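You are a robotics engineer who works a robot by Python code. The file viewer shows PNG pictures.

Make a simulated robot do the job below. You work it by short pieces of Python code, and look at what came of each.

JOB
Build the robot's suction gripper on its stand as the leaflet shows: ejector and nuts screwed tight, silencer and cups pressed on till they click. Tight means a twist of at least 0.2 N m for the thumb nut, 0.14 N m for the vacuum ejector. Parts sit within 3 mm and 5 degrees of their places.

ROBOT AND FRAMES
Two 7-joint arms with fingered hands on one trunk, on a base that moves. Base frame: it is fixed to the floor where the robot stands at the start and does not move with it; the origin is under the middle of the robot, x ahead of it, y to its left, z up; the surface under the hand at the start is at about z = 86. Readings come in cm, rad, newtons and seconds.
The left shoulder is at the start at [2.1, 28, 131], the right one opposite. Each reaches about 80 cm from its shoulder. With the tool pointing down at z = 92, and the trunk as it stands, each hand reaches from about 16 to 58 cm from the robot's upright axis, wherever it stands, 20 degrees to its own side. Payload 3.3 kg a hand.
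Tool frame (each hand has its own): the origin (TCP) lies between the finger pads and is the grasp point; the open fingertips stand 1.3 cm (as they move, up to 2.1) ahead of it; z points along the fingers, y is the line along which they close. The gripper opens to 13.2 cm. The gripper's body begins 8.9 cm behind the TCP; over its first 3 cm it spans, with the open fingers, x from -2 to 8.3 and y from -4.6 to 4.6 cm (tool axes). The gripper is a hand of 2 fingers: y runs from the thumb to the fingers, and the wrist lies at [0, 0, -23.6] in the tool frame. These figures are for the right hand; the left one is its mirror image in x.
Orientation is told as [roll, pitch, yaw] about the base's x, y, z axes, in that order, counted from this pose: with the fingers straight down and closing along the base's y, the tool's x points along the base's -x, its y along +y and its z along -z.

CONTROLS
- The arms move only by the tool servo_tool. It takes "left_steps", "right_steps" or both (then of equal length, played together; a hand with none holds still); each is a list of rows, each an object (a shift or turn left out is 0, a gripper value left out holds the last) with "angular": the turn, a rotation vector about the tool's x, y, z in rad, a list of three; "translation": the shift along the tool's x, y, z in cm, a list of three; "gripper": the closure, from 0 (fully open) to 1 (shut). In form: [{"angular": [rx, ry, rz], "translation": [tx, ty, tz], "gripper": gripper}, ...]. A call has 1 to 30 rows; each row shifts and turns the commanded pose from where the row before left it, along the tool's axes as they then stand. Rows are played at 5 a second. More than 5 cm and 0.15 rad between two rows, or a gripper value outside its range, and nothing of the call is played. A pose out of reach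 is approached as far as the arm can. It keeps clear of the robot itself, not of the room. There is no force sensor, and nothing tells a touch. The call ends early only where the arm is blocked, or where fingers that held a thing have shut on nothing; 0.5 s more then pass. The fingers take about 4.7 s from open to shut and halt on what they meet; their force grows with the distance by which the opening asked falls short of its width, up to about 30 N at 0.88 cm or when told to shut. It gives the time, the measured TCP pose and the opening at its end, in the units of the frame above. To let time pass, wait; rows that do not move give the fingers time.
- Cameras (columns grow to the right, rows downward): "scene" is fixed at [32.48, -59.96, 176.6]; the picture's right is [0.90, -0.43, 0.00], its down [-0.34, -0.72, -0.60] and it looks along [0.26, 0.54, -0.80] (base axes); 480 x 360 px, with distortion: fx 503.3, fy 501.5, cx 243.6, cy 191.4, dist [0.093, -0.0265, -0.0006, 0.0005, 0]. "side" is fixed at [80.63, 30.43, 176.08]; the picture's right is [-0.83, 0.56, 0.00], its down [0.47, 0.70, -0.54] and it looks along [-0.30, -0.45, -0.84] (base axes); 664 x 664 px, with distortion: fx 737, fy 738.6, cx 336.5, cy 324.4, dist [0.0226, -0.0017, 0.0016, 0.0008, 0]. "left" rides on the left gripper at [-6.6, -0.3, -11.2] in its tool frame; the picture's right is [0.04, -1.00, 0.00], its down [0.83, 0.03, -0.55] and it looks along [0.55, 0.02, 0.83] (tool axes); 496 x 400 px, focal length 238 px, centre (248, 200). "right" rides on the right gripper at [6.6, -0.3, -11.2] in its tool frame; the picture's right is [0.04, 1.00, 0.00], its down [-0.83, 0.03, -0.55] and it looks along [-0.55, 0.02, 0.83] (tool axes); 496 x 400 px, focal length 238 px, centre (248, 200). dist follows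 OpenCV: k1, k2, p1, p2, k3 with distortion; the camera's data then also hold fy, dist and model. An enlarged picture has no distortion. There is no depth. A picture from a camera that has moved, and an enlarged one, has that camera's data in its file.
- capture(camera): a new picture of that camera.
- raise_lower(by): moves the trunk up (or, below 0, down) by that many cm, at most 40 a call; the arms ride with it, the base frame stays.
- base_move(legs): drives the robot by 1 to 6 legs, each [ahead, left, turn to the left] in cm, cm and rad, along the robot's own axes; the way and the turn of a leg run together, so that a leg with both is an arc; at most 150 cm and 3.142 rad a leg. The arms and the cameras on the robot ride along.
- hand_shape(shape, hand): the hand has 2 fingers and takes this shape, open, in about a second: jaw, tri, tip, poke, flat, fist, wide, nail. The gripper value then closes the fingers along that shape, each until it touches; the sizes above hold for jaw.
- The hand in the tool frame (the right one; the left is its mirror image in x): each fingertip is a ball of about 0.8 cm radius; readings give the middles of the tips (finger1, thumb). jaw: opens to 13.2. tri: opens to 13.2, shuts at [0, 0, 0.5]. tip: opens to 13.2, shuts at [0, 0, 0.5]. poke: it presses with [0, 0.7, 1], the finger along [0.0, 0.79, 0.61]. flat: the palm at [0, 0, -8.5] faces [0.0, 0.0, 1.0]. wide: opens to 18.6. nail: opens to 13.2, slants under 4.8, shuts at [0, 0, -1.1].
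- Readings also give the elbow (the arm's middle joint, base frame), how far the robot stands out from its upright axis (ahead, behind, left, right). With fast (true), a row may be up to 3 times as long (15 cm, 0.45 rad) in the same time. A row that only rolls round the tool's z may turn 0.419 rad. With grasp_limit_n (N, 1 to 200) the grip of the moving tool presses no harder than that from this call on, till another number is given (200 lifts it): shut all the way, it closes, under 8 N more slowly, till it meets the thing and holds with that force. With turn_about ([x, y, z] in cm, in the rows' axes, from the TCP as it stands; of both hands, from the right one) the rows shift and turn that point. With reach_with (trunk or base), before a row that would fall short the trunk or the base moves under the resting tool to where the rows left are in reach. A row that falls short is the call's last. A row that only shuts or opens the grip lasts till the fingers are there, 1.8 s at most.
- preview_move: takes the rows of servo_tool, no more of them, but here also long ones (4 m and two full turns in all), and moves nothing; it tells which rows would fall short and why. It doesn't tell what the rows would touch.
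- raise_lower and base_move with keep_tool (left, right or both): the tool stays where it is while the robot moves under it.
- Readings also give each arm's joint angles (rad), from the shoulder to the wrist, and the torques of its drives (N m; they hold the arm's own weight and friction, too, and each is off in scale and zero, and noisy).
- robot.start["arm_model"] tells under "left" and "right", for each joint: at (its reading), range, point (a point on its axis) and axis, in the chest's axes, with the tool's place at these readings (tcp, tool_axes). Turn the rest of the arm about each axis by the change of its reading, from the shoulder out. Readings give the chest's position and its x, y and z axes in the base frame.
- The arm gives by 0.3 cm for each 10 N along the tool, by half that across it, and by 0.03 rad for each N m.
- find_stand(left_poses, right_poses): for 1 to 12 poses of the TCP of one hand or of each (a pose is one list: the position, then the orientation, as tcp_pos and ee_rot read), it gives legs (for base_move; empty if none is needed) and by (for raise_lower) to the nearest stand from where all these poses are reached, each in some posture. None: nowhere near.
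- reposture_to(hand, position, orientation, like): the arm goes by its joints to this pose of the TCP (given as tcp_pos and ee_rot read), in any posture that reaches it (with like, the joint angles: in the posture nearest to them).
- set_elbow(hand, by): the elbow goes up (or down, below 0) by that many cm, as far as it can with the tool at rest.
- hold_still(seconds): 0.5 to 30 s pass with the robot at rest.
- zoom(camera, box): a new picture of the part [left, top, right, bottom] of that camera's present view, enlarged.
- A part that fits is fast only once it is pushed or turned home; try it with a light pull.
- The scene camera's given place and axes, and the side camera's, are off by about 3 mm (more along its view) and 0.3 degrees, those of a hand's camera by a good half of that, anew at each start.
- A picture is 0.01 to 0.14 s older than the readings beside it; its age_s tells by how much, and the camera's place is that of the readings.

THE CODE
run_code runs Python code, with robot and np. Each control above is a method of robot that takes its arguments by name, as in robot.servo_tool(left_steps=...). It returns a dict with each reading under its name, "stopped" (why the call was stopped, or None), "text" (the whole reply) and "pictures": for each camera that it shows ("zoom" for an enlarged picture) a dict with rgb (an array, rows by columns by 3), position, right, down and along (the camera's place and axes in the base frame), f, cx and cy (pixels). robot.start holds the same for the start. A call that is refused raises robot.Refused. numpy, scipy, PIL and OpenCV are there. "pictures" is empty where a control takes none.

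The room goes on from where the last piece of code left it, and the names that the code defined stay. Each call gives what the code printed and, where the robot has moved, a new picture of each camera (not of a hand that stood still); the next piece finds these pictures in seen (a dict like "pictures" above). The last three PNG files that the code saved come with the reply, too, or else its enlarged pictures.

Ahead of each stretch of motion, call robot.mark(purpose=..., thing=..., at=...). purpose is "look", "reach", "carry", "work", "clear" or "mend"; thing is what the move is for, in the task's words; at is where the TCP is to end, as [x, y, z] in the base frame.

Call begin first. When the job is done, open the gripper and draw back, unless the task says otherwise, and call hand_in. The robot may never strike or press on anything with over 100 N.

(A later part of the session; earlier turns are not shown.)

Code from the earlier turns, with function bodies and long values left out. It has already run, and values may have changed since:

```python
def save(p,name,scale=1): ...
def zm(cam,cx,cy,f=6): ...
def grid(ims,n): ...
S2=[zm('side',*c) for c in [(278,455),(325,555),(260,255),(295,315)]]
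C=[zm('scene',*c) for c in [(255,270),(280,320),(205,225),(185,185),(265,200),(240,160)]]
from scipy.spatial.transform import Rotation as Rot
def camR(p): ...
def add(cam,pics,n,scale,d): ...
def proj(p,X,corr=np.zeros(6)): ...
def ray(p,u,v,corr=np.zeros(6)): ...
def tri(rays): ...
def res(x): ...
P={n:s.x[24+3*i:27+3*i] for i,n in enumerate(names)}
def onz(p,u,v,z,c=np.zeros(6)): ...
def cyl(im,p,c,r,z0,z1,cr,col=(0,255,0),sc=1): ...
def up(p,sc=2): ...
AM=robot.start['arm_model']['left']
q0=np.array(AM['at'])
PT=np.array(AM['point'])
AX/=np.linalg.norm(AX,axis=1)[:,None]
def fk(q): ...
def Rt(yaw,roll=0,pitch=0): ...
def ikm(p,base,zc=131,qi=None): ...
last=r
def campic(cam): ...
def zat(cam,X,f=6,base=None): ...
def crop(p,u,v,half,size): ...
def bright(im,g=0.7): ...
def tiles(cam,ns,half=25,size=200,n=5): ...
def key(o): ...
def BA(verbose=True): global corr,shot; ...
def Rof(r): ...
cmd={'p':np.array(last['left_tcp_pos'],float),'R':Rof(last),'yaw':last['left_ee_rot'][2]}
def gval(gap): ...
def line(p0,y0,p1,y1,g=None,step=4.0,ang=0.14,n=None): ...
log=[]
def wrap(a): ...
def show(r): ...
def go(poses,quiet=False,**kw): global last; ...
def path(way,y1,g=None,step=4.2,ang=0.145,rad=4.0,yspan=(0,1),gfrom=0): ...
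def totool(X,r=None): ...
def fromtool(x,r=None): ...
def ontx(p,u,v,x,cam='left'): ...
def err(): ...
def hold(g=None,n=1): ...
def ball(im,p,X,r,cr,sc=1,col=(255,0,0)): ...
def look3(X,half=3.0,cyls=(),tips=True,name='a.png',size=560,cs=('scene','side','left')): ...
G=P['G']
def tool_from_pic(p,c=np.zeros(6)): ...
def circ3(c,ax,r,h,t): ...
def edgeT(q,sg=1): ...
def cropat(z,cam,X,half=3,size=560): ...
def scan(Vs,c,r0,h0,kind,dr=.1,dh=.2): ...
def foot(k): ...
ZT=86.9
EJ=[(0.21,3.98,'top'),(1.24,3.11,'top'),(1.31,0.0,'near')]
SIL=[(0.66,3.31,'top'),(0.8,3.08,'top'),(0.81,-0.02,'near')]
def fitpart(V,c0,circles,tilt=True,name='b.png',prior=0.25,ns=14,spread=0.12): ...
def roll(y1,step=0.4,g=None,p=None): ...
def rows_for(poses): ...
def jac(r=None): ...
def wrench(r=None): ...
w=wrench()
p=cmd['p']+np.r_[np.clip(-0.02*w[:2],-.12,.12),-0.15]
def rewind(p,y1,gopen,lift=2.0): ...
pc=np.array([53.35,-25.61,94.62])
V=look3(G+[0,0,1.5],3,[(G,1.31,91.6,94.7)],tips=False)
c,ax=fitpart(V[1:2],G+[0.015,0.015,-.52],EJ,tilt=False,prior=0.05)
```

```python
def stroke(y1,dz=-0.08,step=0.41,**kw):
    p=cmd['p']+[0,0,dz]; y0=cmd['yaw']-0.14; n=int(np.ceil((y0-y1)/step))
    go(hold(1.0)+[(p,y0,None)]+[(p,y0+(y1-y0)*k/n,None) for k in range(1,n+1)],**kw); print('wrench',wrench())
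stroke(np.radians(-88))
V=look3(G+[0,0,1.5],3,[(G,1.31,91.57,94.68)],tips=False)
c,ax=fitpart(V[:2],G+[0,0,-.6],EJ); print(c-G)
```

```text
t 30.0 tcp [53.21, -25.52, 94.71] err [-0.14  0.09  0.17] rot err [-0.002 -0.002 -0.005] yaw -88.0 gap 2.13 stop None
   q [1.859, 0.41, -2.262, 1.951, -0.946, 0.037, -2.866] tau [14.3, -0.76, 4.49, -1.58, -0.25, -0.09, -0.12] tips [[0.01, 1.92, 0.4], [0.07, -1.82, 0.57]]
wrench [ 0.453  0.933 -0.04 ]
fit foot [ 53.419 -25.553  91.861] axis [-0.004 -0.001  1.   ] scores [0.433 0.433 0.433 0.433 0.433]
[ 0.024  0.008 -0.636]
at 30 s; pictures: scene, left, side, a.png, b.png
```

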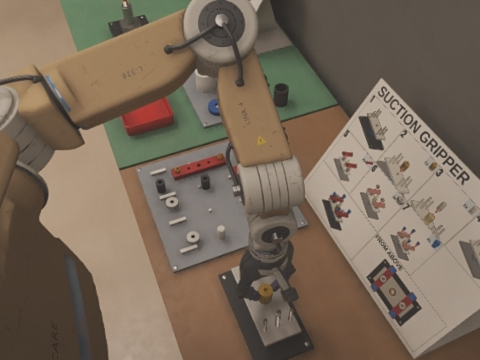

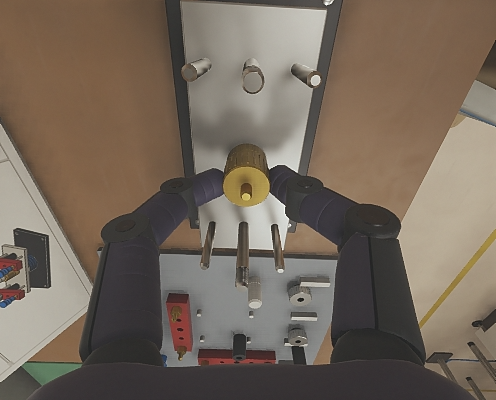

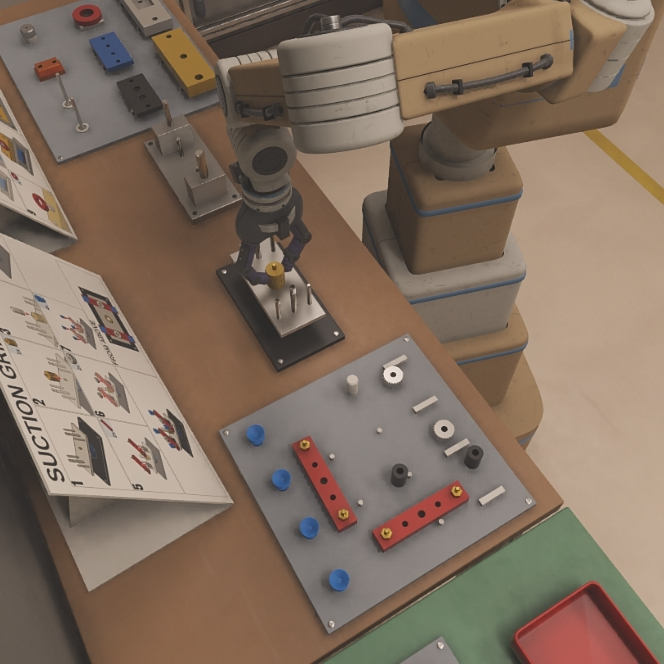

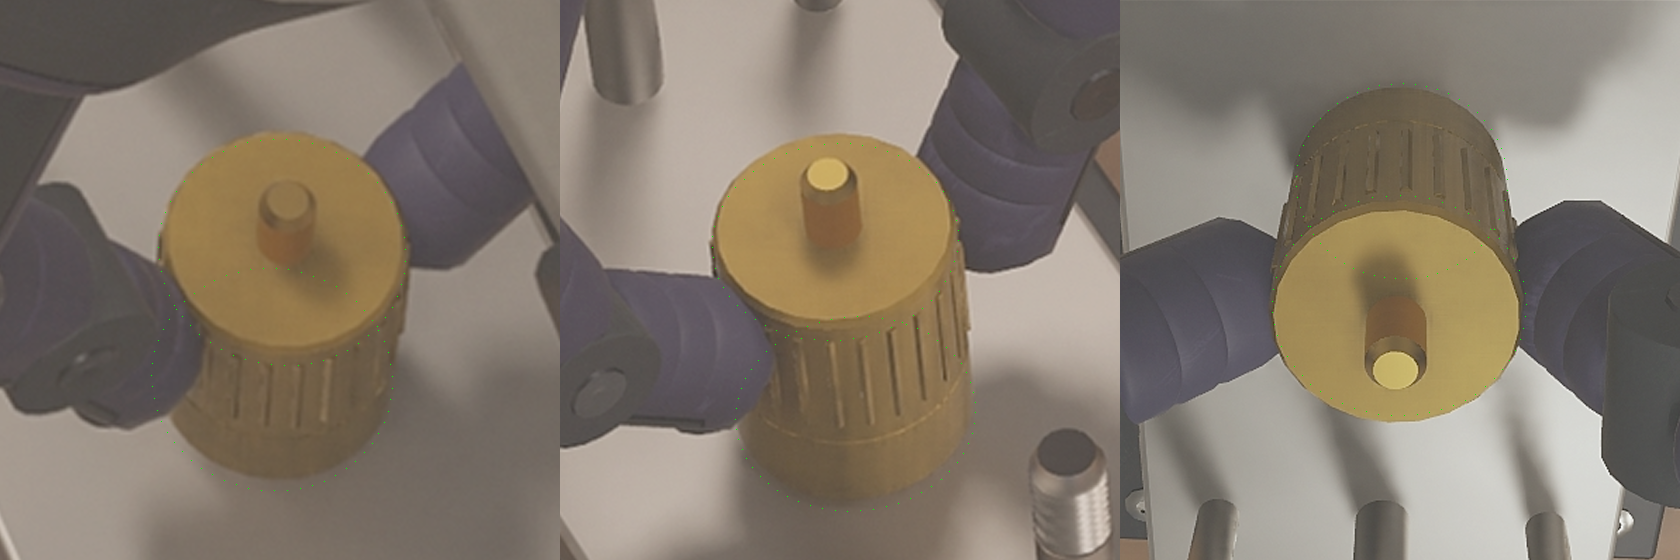

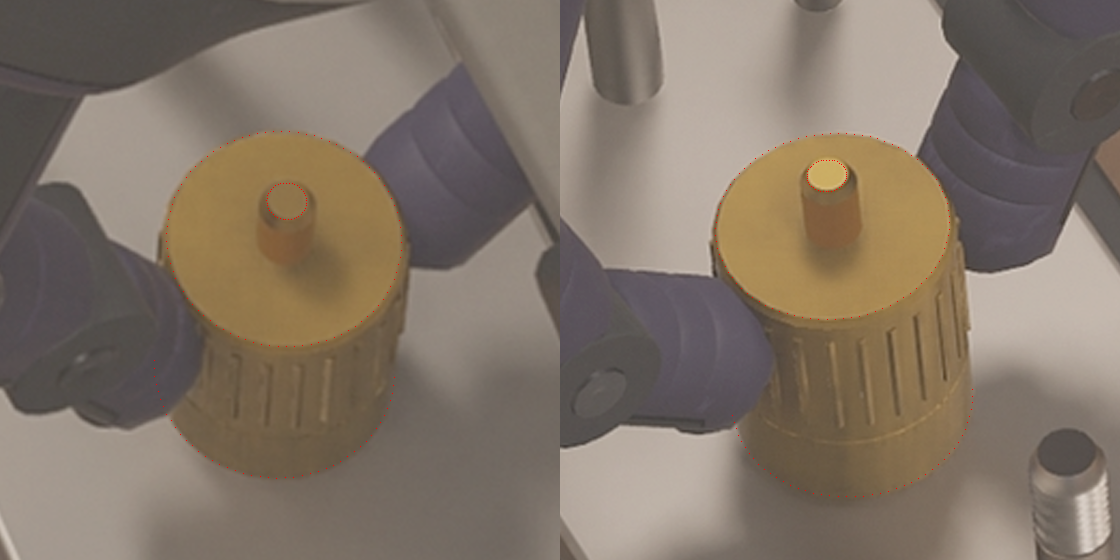

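```python
zprev=c[2]
for k in range(2):
    pc=np.array([53.35,-25.61,94.58-0.06*k])
    go(rewind(pc,np.radians(240),gval(3.4)),quiet=True)
    stroke(np.radians(-88))
    V=look3(G+[0,0,1.5],3,[(G,1.31,91.57,94.68)],tips=False)
    c,ax=fitpart(V[:2],np.r_[G[:2],zprev-.11],EJ); print(c-G,'advance',zprev-c[2])
    adv=zprev-c[2]; zprev=c[2]
    if adv<0.09 or wrench()[2]<-0.13: break
```

```text
t 39.2 tcp [53.24, -25.52, 94.65] err [-0.11  0.09  0.15] rot err [-0.002  0.004 -0.009] yaw -88.0 gap 2.26 stop None
   q [1.873, 0.403, -2.283, 1.951, -0.922, 0.047, -2.868] tau [13.55, -1.44, 3.7, 0.22, -0.24, 0.58, -0.09] tips [[-0.04, 1.87, 0.46], [0.06, -1.81, 0.47]]
wrench [-2.302  1.595 -0.01 ]
fit foot [ 53.424 -25.552  91.746] axis [-0.005 -0.001  1.   ] scores [0.445 0.445 0.445 0.445 0.445]
[ 0.029  0.009 -0.751] advance 0.11492173079983559
t 49.0 tcp [54.08, -27.4, 94.98] err [ 0.73 -1.79  0.54] rot err [-0.035 -0.024 -0.005] yaw -88.0 gap 0.78 stop stopped in row 16 (left hand): the held thing left the tool; the commanded pose is now the measured one
   q [1.84, 0.387, -2.238, 1.911, -0.932, 0.016, -2.873] tau [9.67, 0.09, 0.66, 2.12, -2.93, 2.03, -0.19] tips [[-0.06, 0.56, 0.2], [0.03, -0.45, 0.06]]
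clock: 49.0
left_tcp_pos: [54.08, -27.4, 94.98]
left_ee_rot: [0.023, -0.036, -1.541]
left_finger_gap: 0.78
left_shape: jaw
left_fingertips: [[-0.06, 0.56, 0.2], [0.03, -0.45, 0.06]]
left_joint angles: [1.84, 0.387, -2.238, 1.911, -0.932, 0.016, -2.873]
left_joint torques: [9.67, 0.09, 0.66, 2.12, -2.93, 2.03, -0.19]
left_elbow: [53.13, -9.22, 136.99]
right_tcp_pos: [43.03, -61.23, 115.82]
right_ee_rot: [-0.004, -0.001, -0.353]
right_finger_gap: 13.19
right_shape: jaw
right_fingertips: [[0.06, 7.39, 0.5], [-0.11, -7.38, 0.53]]
right_joint angles: [2.285, 0.237, -2.005, 1.747, -1.206, 0.628, 1.473]
right_joint torques: [11.48, 1.07, 3.79, -2.86, 0.0, 0.07, 0.05]
right_elbow: [24.95, -72.83, 149.42]
left joints allow a turn about the tool's z of: [0.175, -5.934]
trunk travel left (down, up): [-59.6, 16.5]
robot x, y, heading: [12.33, -34.27, -0.351]
stands out: [42.0, 28.7, 43.9, 38.5]
chest position: [13.45, -34.26, 131.44]
chest axes: [[0.9381, -0.3462, -0.0094], [0.3462, 0.9382, -0.0002], [0.0089, -0.0031, 1.0]]
stopped in row 16 (left hand): the held thing left the tool; the commanded pose is now the measured one
Traceback (most recent call last):
  File "code29", line 6, in <module>
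    stroke(np.radians(-88))
    ~~~~~~^^^^^^^^^^^^^^^^^
  File "code28", line 4, in stroke
    go(hold(1.0)+[(p,y0,None)]+[(p,y0+(y1-y0)*k/n,None) for k in range(1,n+1)],**kw); print('wrench',wrench())
    ~~^^^^^^^^^^^^^^^^^^^^^^^^^^^^^^^^^^^^^^^^^^^^^^^^^^^^^^^^^^^^^^^^^^^^^^^^^^^^^^
  File "code12", line 16, in go
    if r['stopped']: print(r['text']); raise RuntimeError('stopped')
                                       ^^^^^^^^^^^^^^^^^^^^^^^^^^^^^
RuntimeError: stopped
at 49 s; pictures: scene, left, side, a.png, b.png
```

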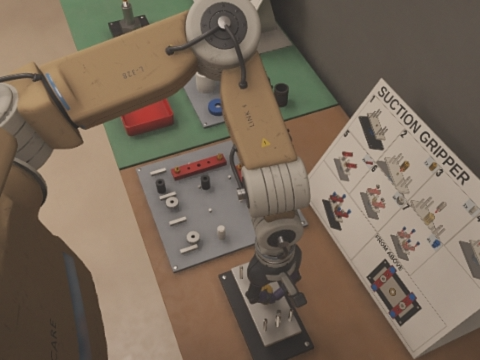

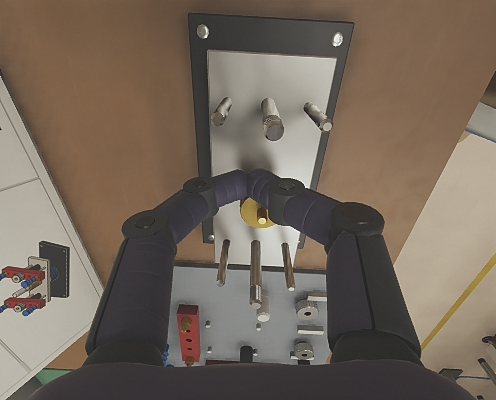

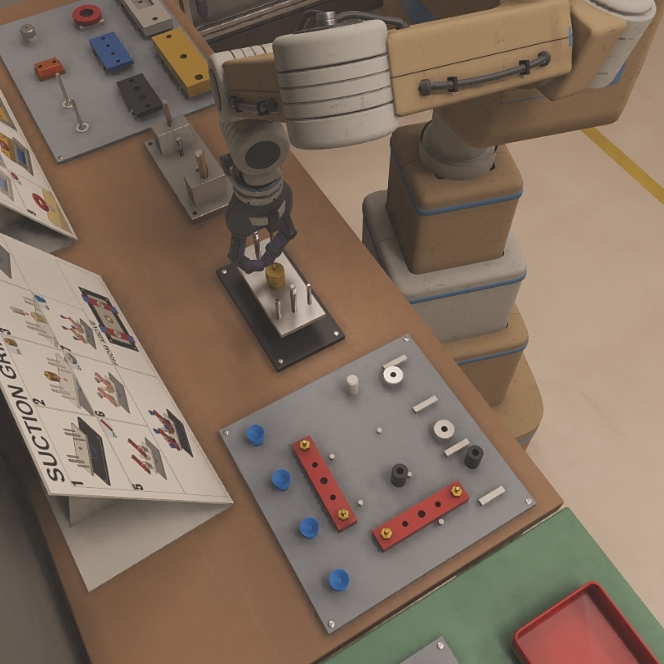

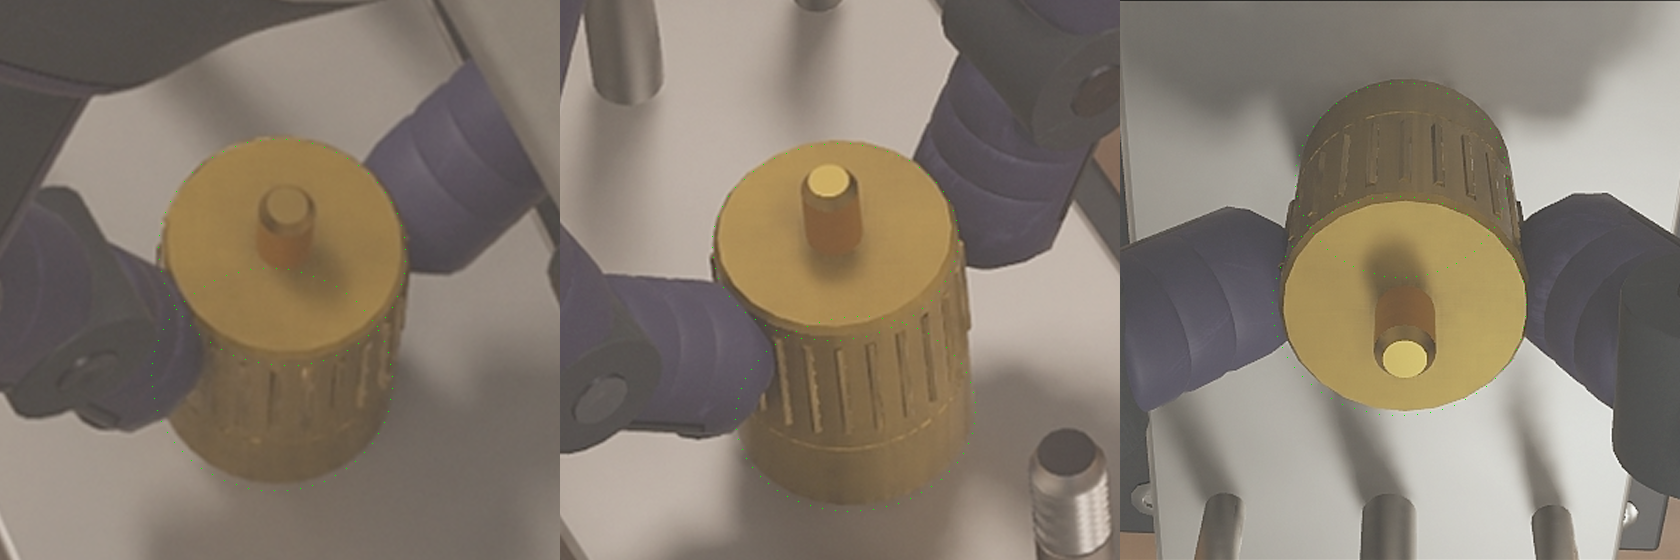

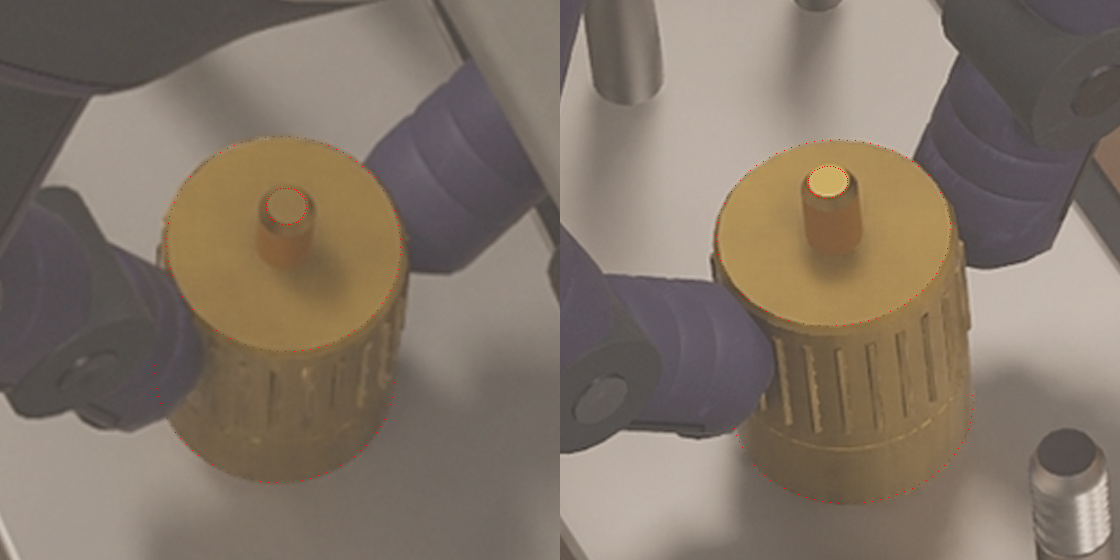

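```python
for l in log[-8:]: print(l[2]['clock'],l[0],l[2]['left_tcp_pos'],l[2]['robot x, y, heading'],l[2]['chest position'],wrench(l[2]))
V=look3(G+[0,0,1.5],4,[(G,1.31,91.57,94.68)],tips=True)
c,ax=fitpart(V[:2],np.r_[G[:2],zprev-.08],EJ); print(c-G,'advance',zprev-c[2])
print(tool_from_pic(V[2]))
```

```text
18.0 [ 53.235 -25.612  94.75 ] [53.41, -25.55, 94.94] [13.04, -34.21, -0.355] [13.55, -34.22, 130.93] [-5.224 -0.837 -0.07 ]
20.1 [ 53.339 -25.595  94.6  ] [53.26, -25.65, 94.87] [13.04, -34.21, -0.355] [13.39, -34.31, 130.99] [-1.261  2.187  0.   ]
25.5 [ 53.35 -25.61  94.62] [53.35, -25.6, 94.84] [13.04, -34.2, -0.355] [13.33, -34.2, 130.85] [-0.171 -0.239 -0.05 ]
30.0 [ 53.35 -25.61  94.54] [53.21, -25.52, 94.71] [13.04, -34.2, -0.355] [13.34, -34.28, 131.03] [ 0.453  0.933 -0.04 ]
34.7 [ 53.35 -25.61  94.58] [53.28, -25.41, 94.69] [13.04, -34.2, -0.355] [13.49, -34.34, 130.99] [0.095 0.058 0.06 ]
39.2 [ 53.35 -25.61  94.5 ] [53.24, -25.52, 94.65] [13.04, -34.2, -0.355] [13.56, -34.3, 130.96] [-2.302  1.595 -0.01 ]
43.9 [ 53.35 -25.61  94.52] [53.28, -25.49, 94.65] [13.04, -34.2, -0.355] [13.3, -34.23, 131.34] [-0.014  0.435  0.02 ]
49.0 [ 53.35 -25.61  94.44] [54.08, -27.4, 94.98] [12.33, -34.27, -0.351] [13.45, -34.26, 131.44] [-6.172 11.574 -0.11 ]
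fit foot [ 53.427 -25.513  91.712] axis [-0.006 -0.01   1.   ] scores [0.275 0.275 0.275 0.275 0.275]
[ 0.032  0.049 -0.785] advance 0.03420024622889173
(array([ 54.16 , -27.307,  94.725]), array([[-0.026,  0.999,  0.018],
       [ 0.999,  0.027, -0.028],
       [-0.028,  0.017, -0.999]]))
at 50 s; pictures: a.png, b.png
```

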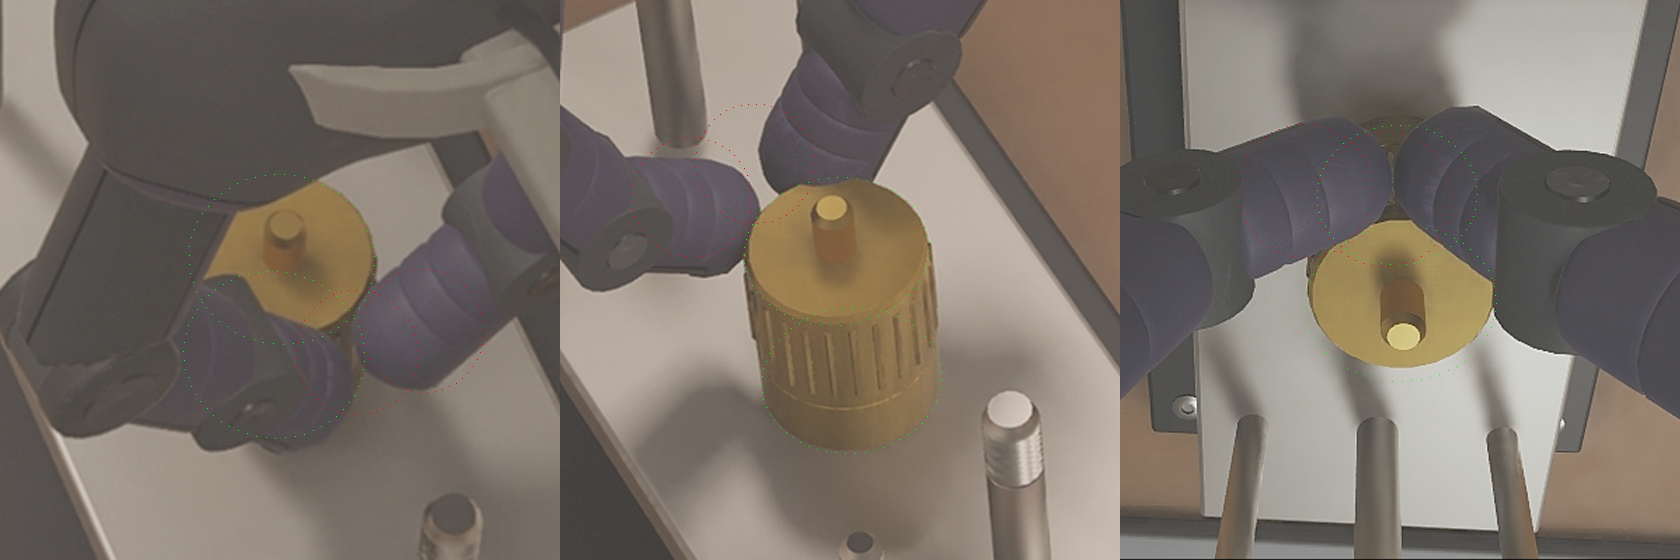

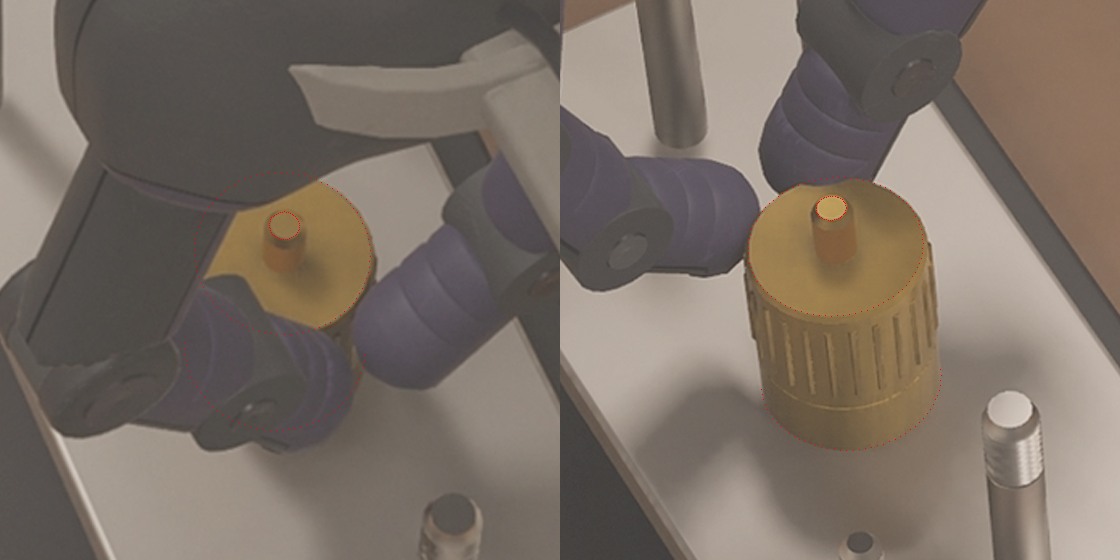

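```python
robot.mark(purpose='mend',thing='vacuum ejector',at=[float(G[0]),float(G[1]),94.5])
cmd['p']=np.array(last['left_tcp_pos'],float); cmd['R']=Rof(last); cmd['yaw']=last['left_ee_rot'][2]
rp=tuple(last['left_ee_rot'][:2]); p0=cmd['p'].copy(); y0=cmd['yaw']
p1=np.array([53.27,-25.54,94.55])
ps=[(p0,y0,gval(4.2),rp)]+[(p0+(p1-p0)*k/4,y0,None,(rp[0]*(1-k/4),rp[1]*(1-k/4))) for k in range(1,5)]
go(ps); print(last['robot x, y, heading'],wrench())
V=look3(G+[0,0,1.5],3,[(G,1.31,91.57,94.68)],tips=True)
c,ax=fitpart(V[:2],np.r_[G[:2],zprev-.05],EJ); print(c-G,'advance',zprev-c[2])
print(tool_from_pic(V[2]))
```

```text
t 52.5 tcp [53.25, -25.15, 94.56] err [-0.02  0.39  0.01] rot err [0.004 0.001 0.003] yaw -88.3 gap 4.25 stop None
   q [1.836, 0.415, -2.258, 1.941, -0.953, 0.024, -2.875] tau [13.18, -0.88, 4.83, -0.56, 0.04, 0.1, -0.1] tips [[-0.01, 2.89, 0.49], [-0.01, -2.99, 0.47]]
[12.35, -34.32, -0.351] [-0.561  0.203 -0.02 ]
fit foot [ 53.422 -25.545  91.701] axis [-0.004 -0.003  1.   ] scores [0.441 0.441 0.441 0.441 0.441]
[ 0.027  0.016 -0.795] advance 0.04455357070679611
(array([ 53.356, -25.203,  94.379]), array([[-0.03 ,  1.   ,  0.001],
       [ 1.   ,  0.03 ,  0.004],
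       [ 0.004,  0.001, -1.   ]]))
at 52 s; pictures: scene, left, side, a.png, b.png
```

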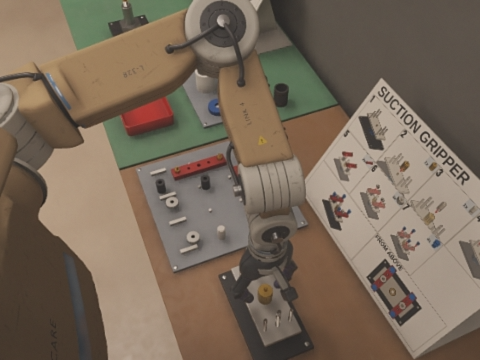

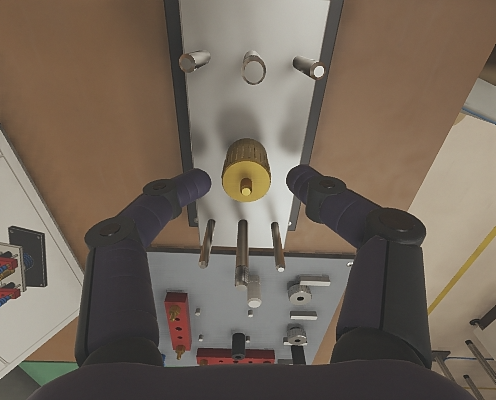

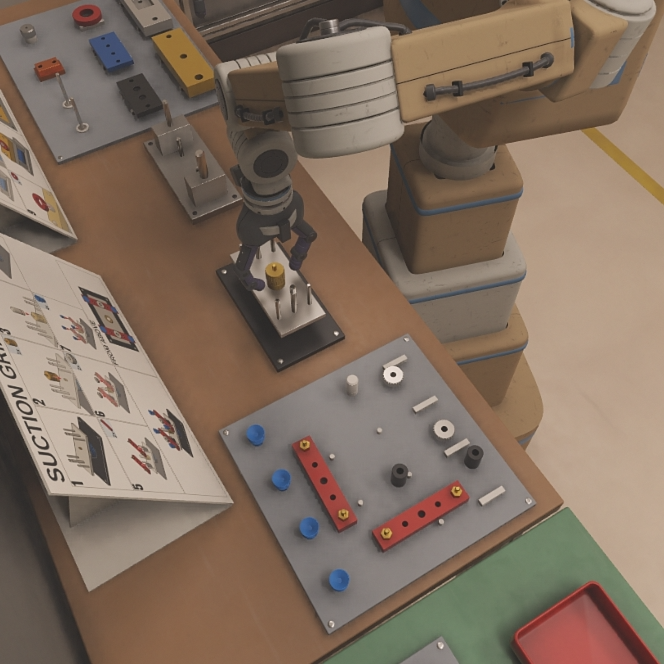

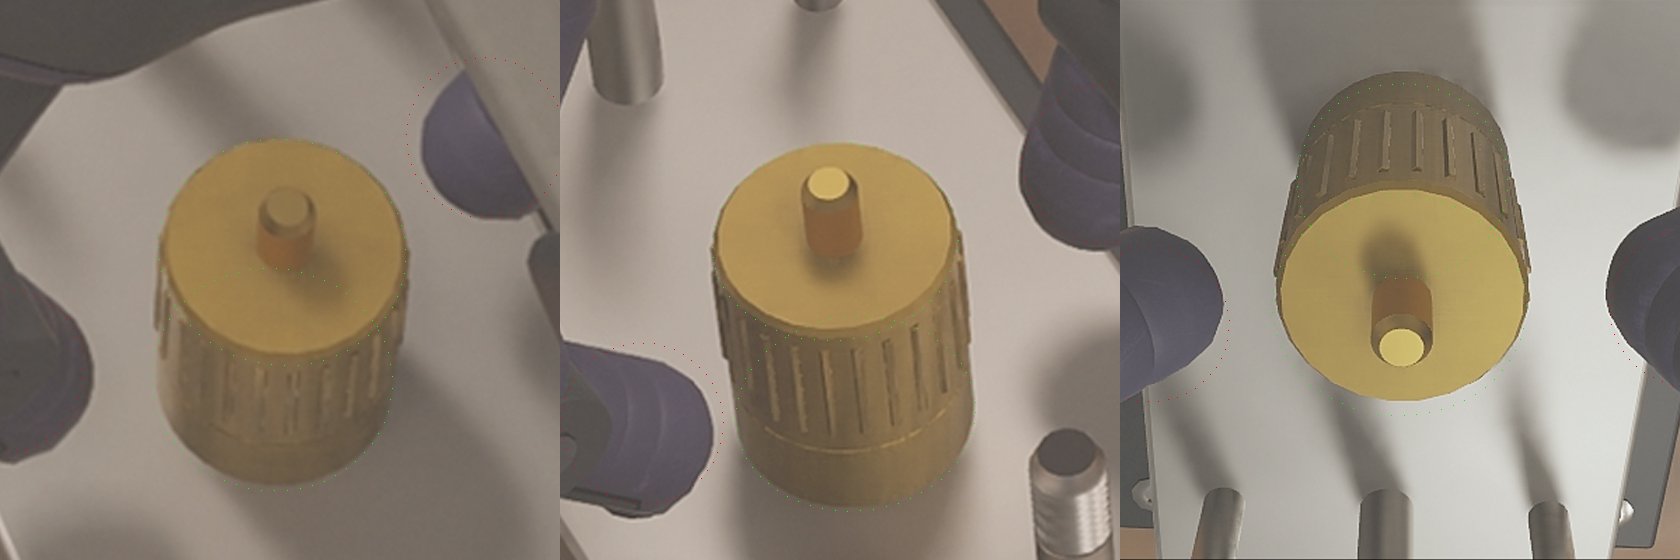

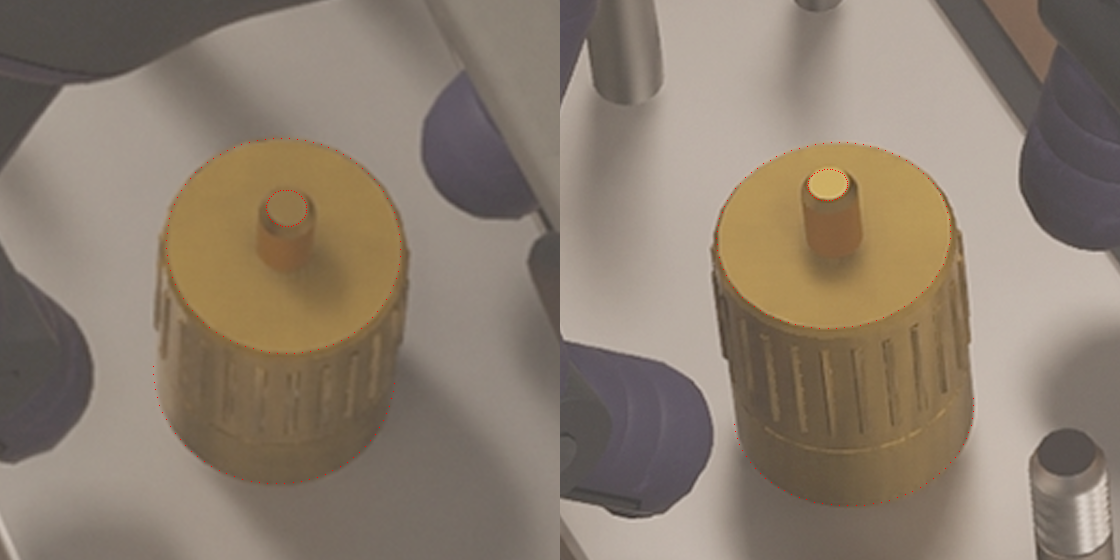

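```python
cmd['p']=np.array([53.35,-25.24,94.36]); cmd['R']=Rot.from_rotvec([0.004,0.001,0]).as_matrix()@cmd['R']
pc=np.array([53.36,-25.61,94.3])
go(line(cmd['p'],cmd['yaw'],pc,np.radians(-62),gval(3.4),n=4))
robot.mark(purpose='work',thing='vacuum ejector',at=[float(G[0]),float(G[1]),94.5])
go(hold(1.0),grasp_limit_n=20); print(wrench())
Va=look3(G+[0,0,1.2],2.2,tips=False,name='a.png')
for k in range(2):
    go(roll(cmd['yaw']-0.04)); print(wrench())
    if wrench()[2]<-0.22: break
Vb=look3(G+[0,0,1.2],2.2,tips=False,name='b.png')
```

```text
t 53.6 tcp [53.14, -25.58, 94.42] err [-0.22  0.03  0.12] rot err [0.003 0.007 0.007] yaw -62.0 gap 3.35 stop None
   q [1.796, 0.431, -2.194, 1.918, -1.009, 0.021, -2.435] tau [13.47, -0.28, 4.78, -0.77, -0.02, 0.03, -0.04] tips [[0.03, 2.52, 0.44], [0.0, -2.63, 0.5]]
t 54.8 tcp [53.33, -25.52, 94.34] err [-0.03  0.09  0.04] rot err [0.002 0.005 0.004] yaw -62.0 gap 2.11 stop None
   q [1.794, 0.431, -2.196, 1.918, -1.007, 0.019, -2.436] tau [13.82, -0.99, 5.03, -0.81, -0.04, -0.08, -0.05] tips [[-0.01, 1.82, 0.54], [0.01, -1.76, 0.37]]
[0.234 0.281 0.03 ]
t 55.3 tcp [53.33, -25.51, 94.34] err [-0.03  0.1   0.04] rot err [-0.004  0.001  0.01 ] yaw -64.3 gap 2.11 stop None
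   q [1.796, 0.433, -2.199, 1.927, -1.002, 0.009, -2.466] tau [14.92, -1.02, 4.62, -1.18, -0.27, -0.27, -0.21] tips [[-0.01, 1.82, 0.54], [0.01, -1.76, 0.37]]
[ 1.184  0.845 -0.13 ]
t 55.7 tcp [53.34, -25.52, 94.34] err [-0.02  0.09  0.04] rot err [-0.001  0.004  0.011] yaw -66.6 gap 2.11 stop None
   q [1.799, 0.433, -2.203, 1.925, -0.998, 0.012, -2.506] tau [15.2, -0.98, 4.6, -1.47, -0.27, -0.25, -0.26] tips [[-0.01, 1.82, 0.54], [0.01, -1.76, 0.37]]
[ 1.101  0.869 -0.18 ]
at 56 s; pictures: scene, left, side, a.png, b.png
```

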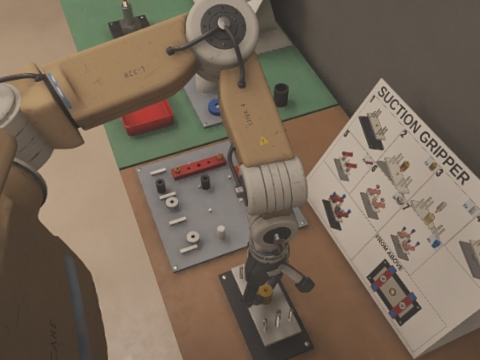

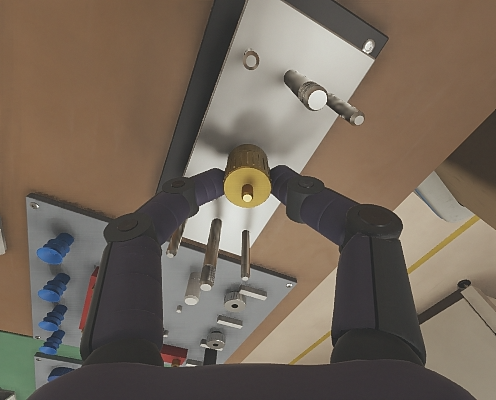

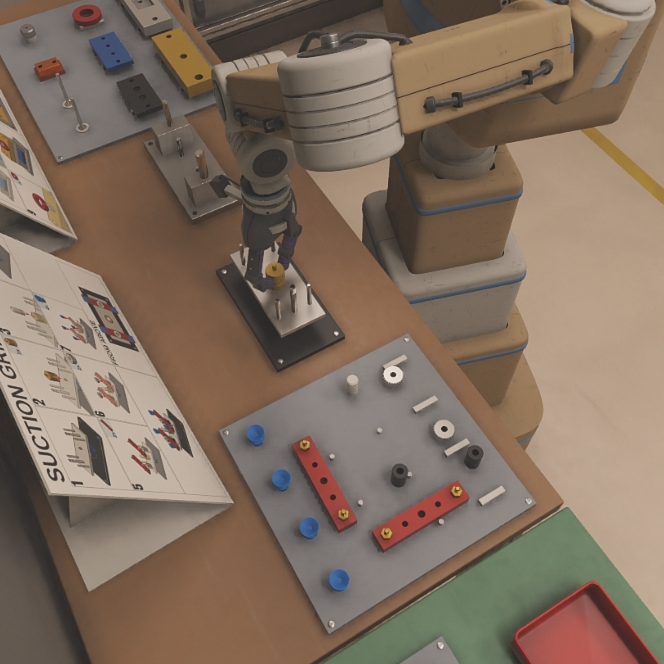

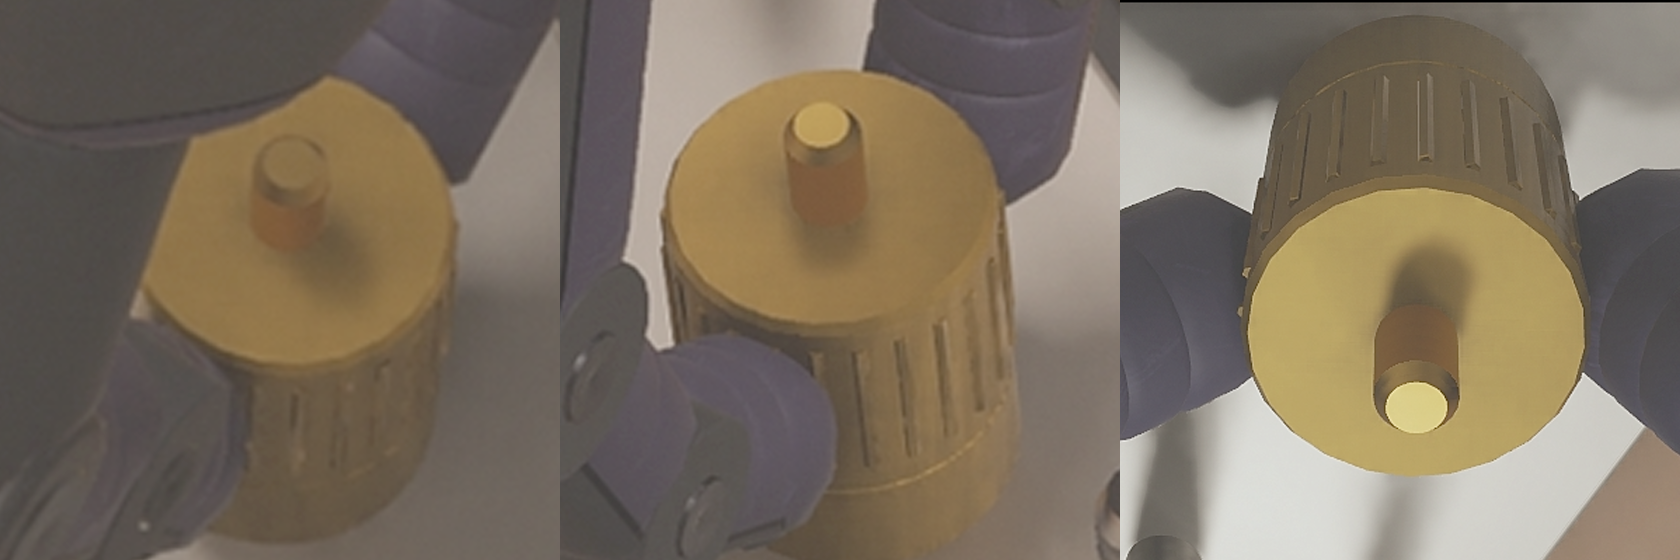

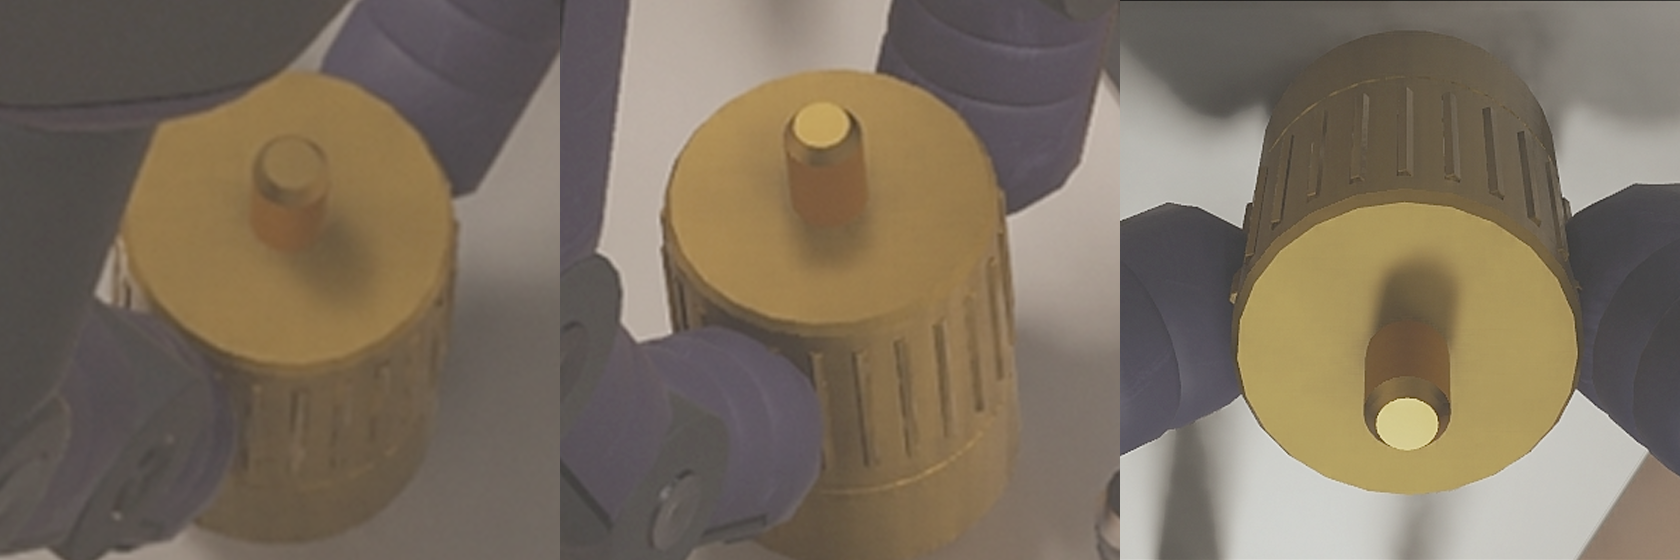

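```python
go(hold(1.0)+roll(cmd['yaw']-0.08,0.04),grasp_limit_n=30); print(wrench())
Vb=look3(G+[0,0,1.2],2.2,tips=False,name='b.png')
```

```text
t 56.7 tcp [53.33, -25.51, 94.32] err [-0.03  0.1   0.02] rot err [0.005 0.004 0.018] yaw -71.2 gap 2.1 stop None
   q [1.801, 0.422, -2.21, 1.92, -0.997, 0.021, -2.574] tau [14.65, -1.03, 4.65, -0.87, -0.51, -0.31, -0.63] tips [[-0.01, 1.82, 0.54], [0.01, -1.76, 0.37]]
[ 1.515  1.596 -0.55 ]
at 57 s; pictures: scene, left, side, b.png
```

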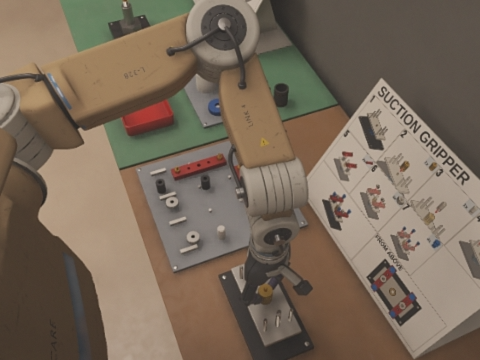

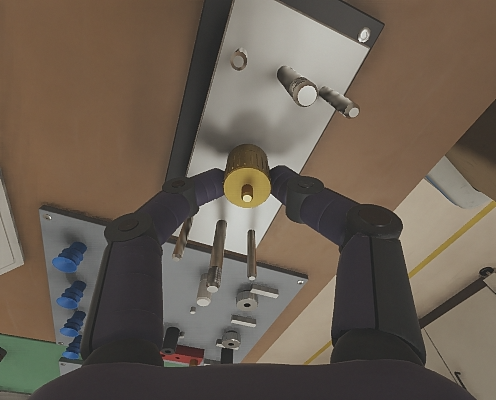

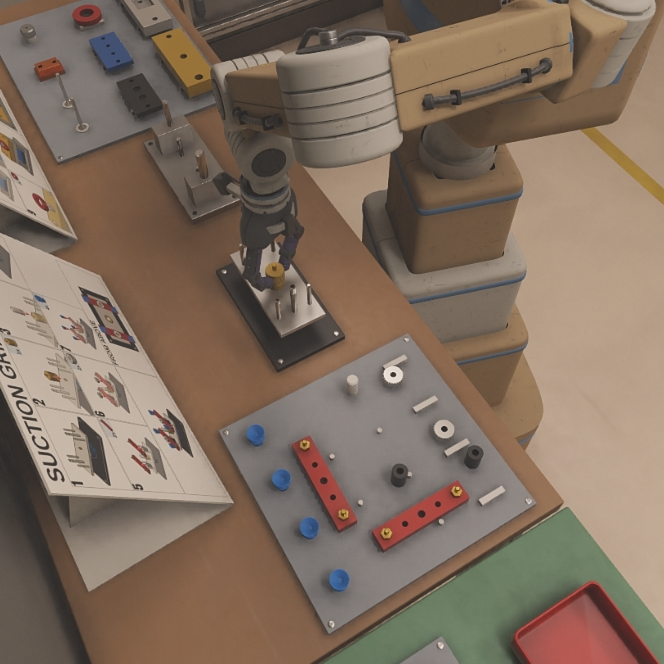

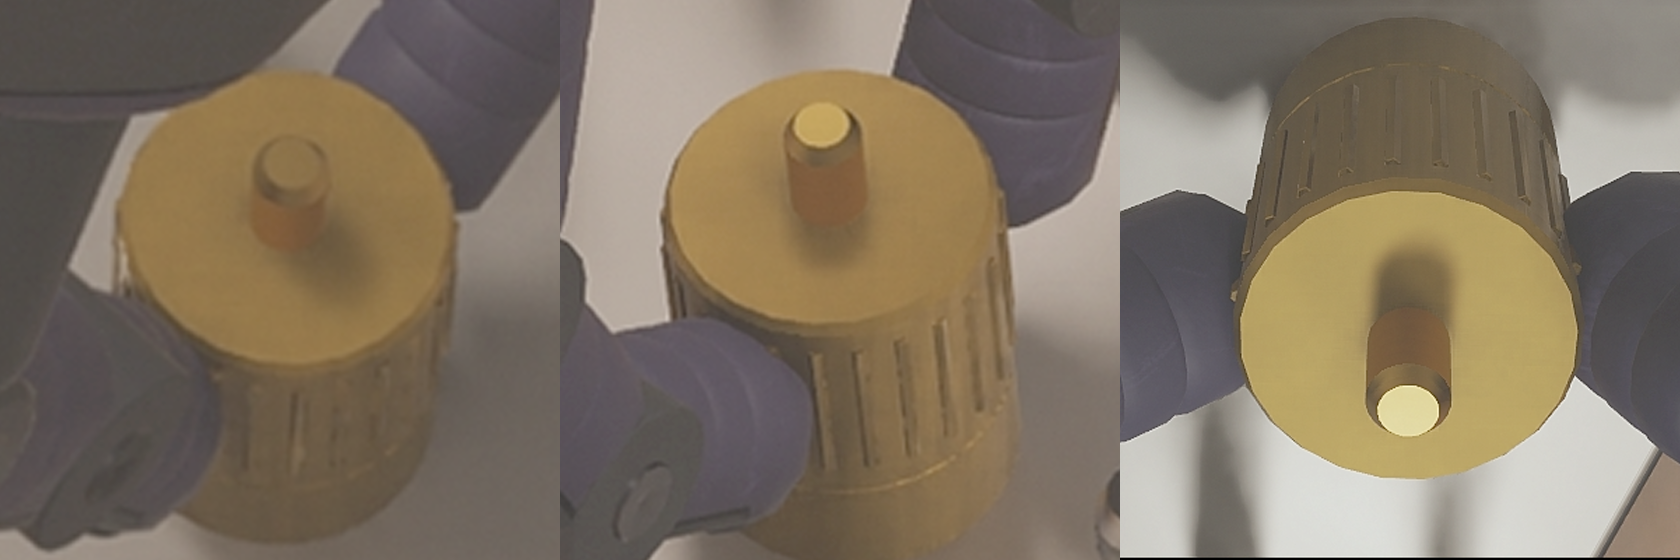

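```python
pc0=np.array([-6.58,-0.3,-11.22])
def inhand(q,c0,circ,name=None):
    c,_=fitpart([q],c0,circ,tilt=False,name=name,ns=8)
    o=np.array(q['position']); h=np.array([0,0,circ[0][1]]); d=c+h-o; c=o+d*(c0[2]+h[2]-o[2])/d[2]-h
    p,R=tool_from_pic(q); c[2]=p[2]-0.5; return R.T@(c-p)
for q in (Va[2],Vb[2]): print(inhand(q,np.r_[G[:2],91.70],EJ),tool_from_pic(q)[0])
EJtop=np.array([G[0]+0.012,G[1]+0.006,91.70+3.11])
robot.mark(purpose='clear',thing='vacuum ejector',at=[float(G[0]),float(G[1]),100.0])
go(hold(gval(3.4)),quiet=True)
s_=P['sil']; robot.mark(purpose='reach',thing='silencer',at=[float(s_[0]),float(s_[1]),89.4])
c=cmd['p']; t_=s_+[0.03,-0.06,0]
go(path([[c[0],c[1],101.5],[t_[0],t_[1],101.5],[t_[0],t_[1],89.3]],np.radians(30),yspan=(0.1,0.8),rad=4))
V=look3(foot('sil')+[0,0,1.5],3,[(s_,0.8,ZT,89.98)])
print(inhand(V[2],foot('sil'),SIL,'b.png'),tool_from_pic(V[2])[0])
```

```text
fit foot [ 53.321 -25.707  91.676] axis [0. 0. 1.] scores [0.414 0.414 0.414 0.078 0.073]
[-0.19   0.028  0.499] [ 53.218 -25.568  94.284]
fit foot [ 53.353 -25.669  91.706] axis [0. 0. 1.] scores [0.402 0.402 0.402 0.087 0.087]
[-0.175  0.036  0.499] [ 53.261 -25.515  94.291]
t 61.7 tcp [52.67, -7.48, 89.38] err [-0.13  0.07  0.08] rot err [ 0.002  0.005 -0.002] yaw 30.0 gap 3.4 stop None
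   q [1.632, 1.084, -2.182, 2.047, -1.052, -0.223, -1.367] tau [9.18, -0.52, 4.15, 0.35, 0.2, -0.11, -0.14] tips [[0.03, 2.51, 0.51], [-0.02, -2.54, 0.53]]
fit foot [52.704 -7.448 86.729] axis [-0. -0.  1.] scores [0.414 0.414 0.414 0.414 0.414]
[-0.118 -0.148  0.499] [52.625 -7.328 89.258]
at 62 s; pictures: scene, left, side, a.png, b.png
```

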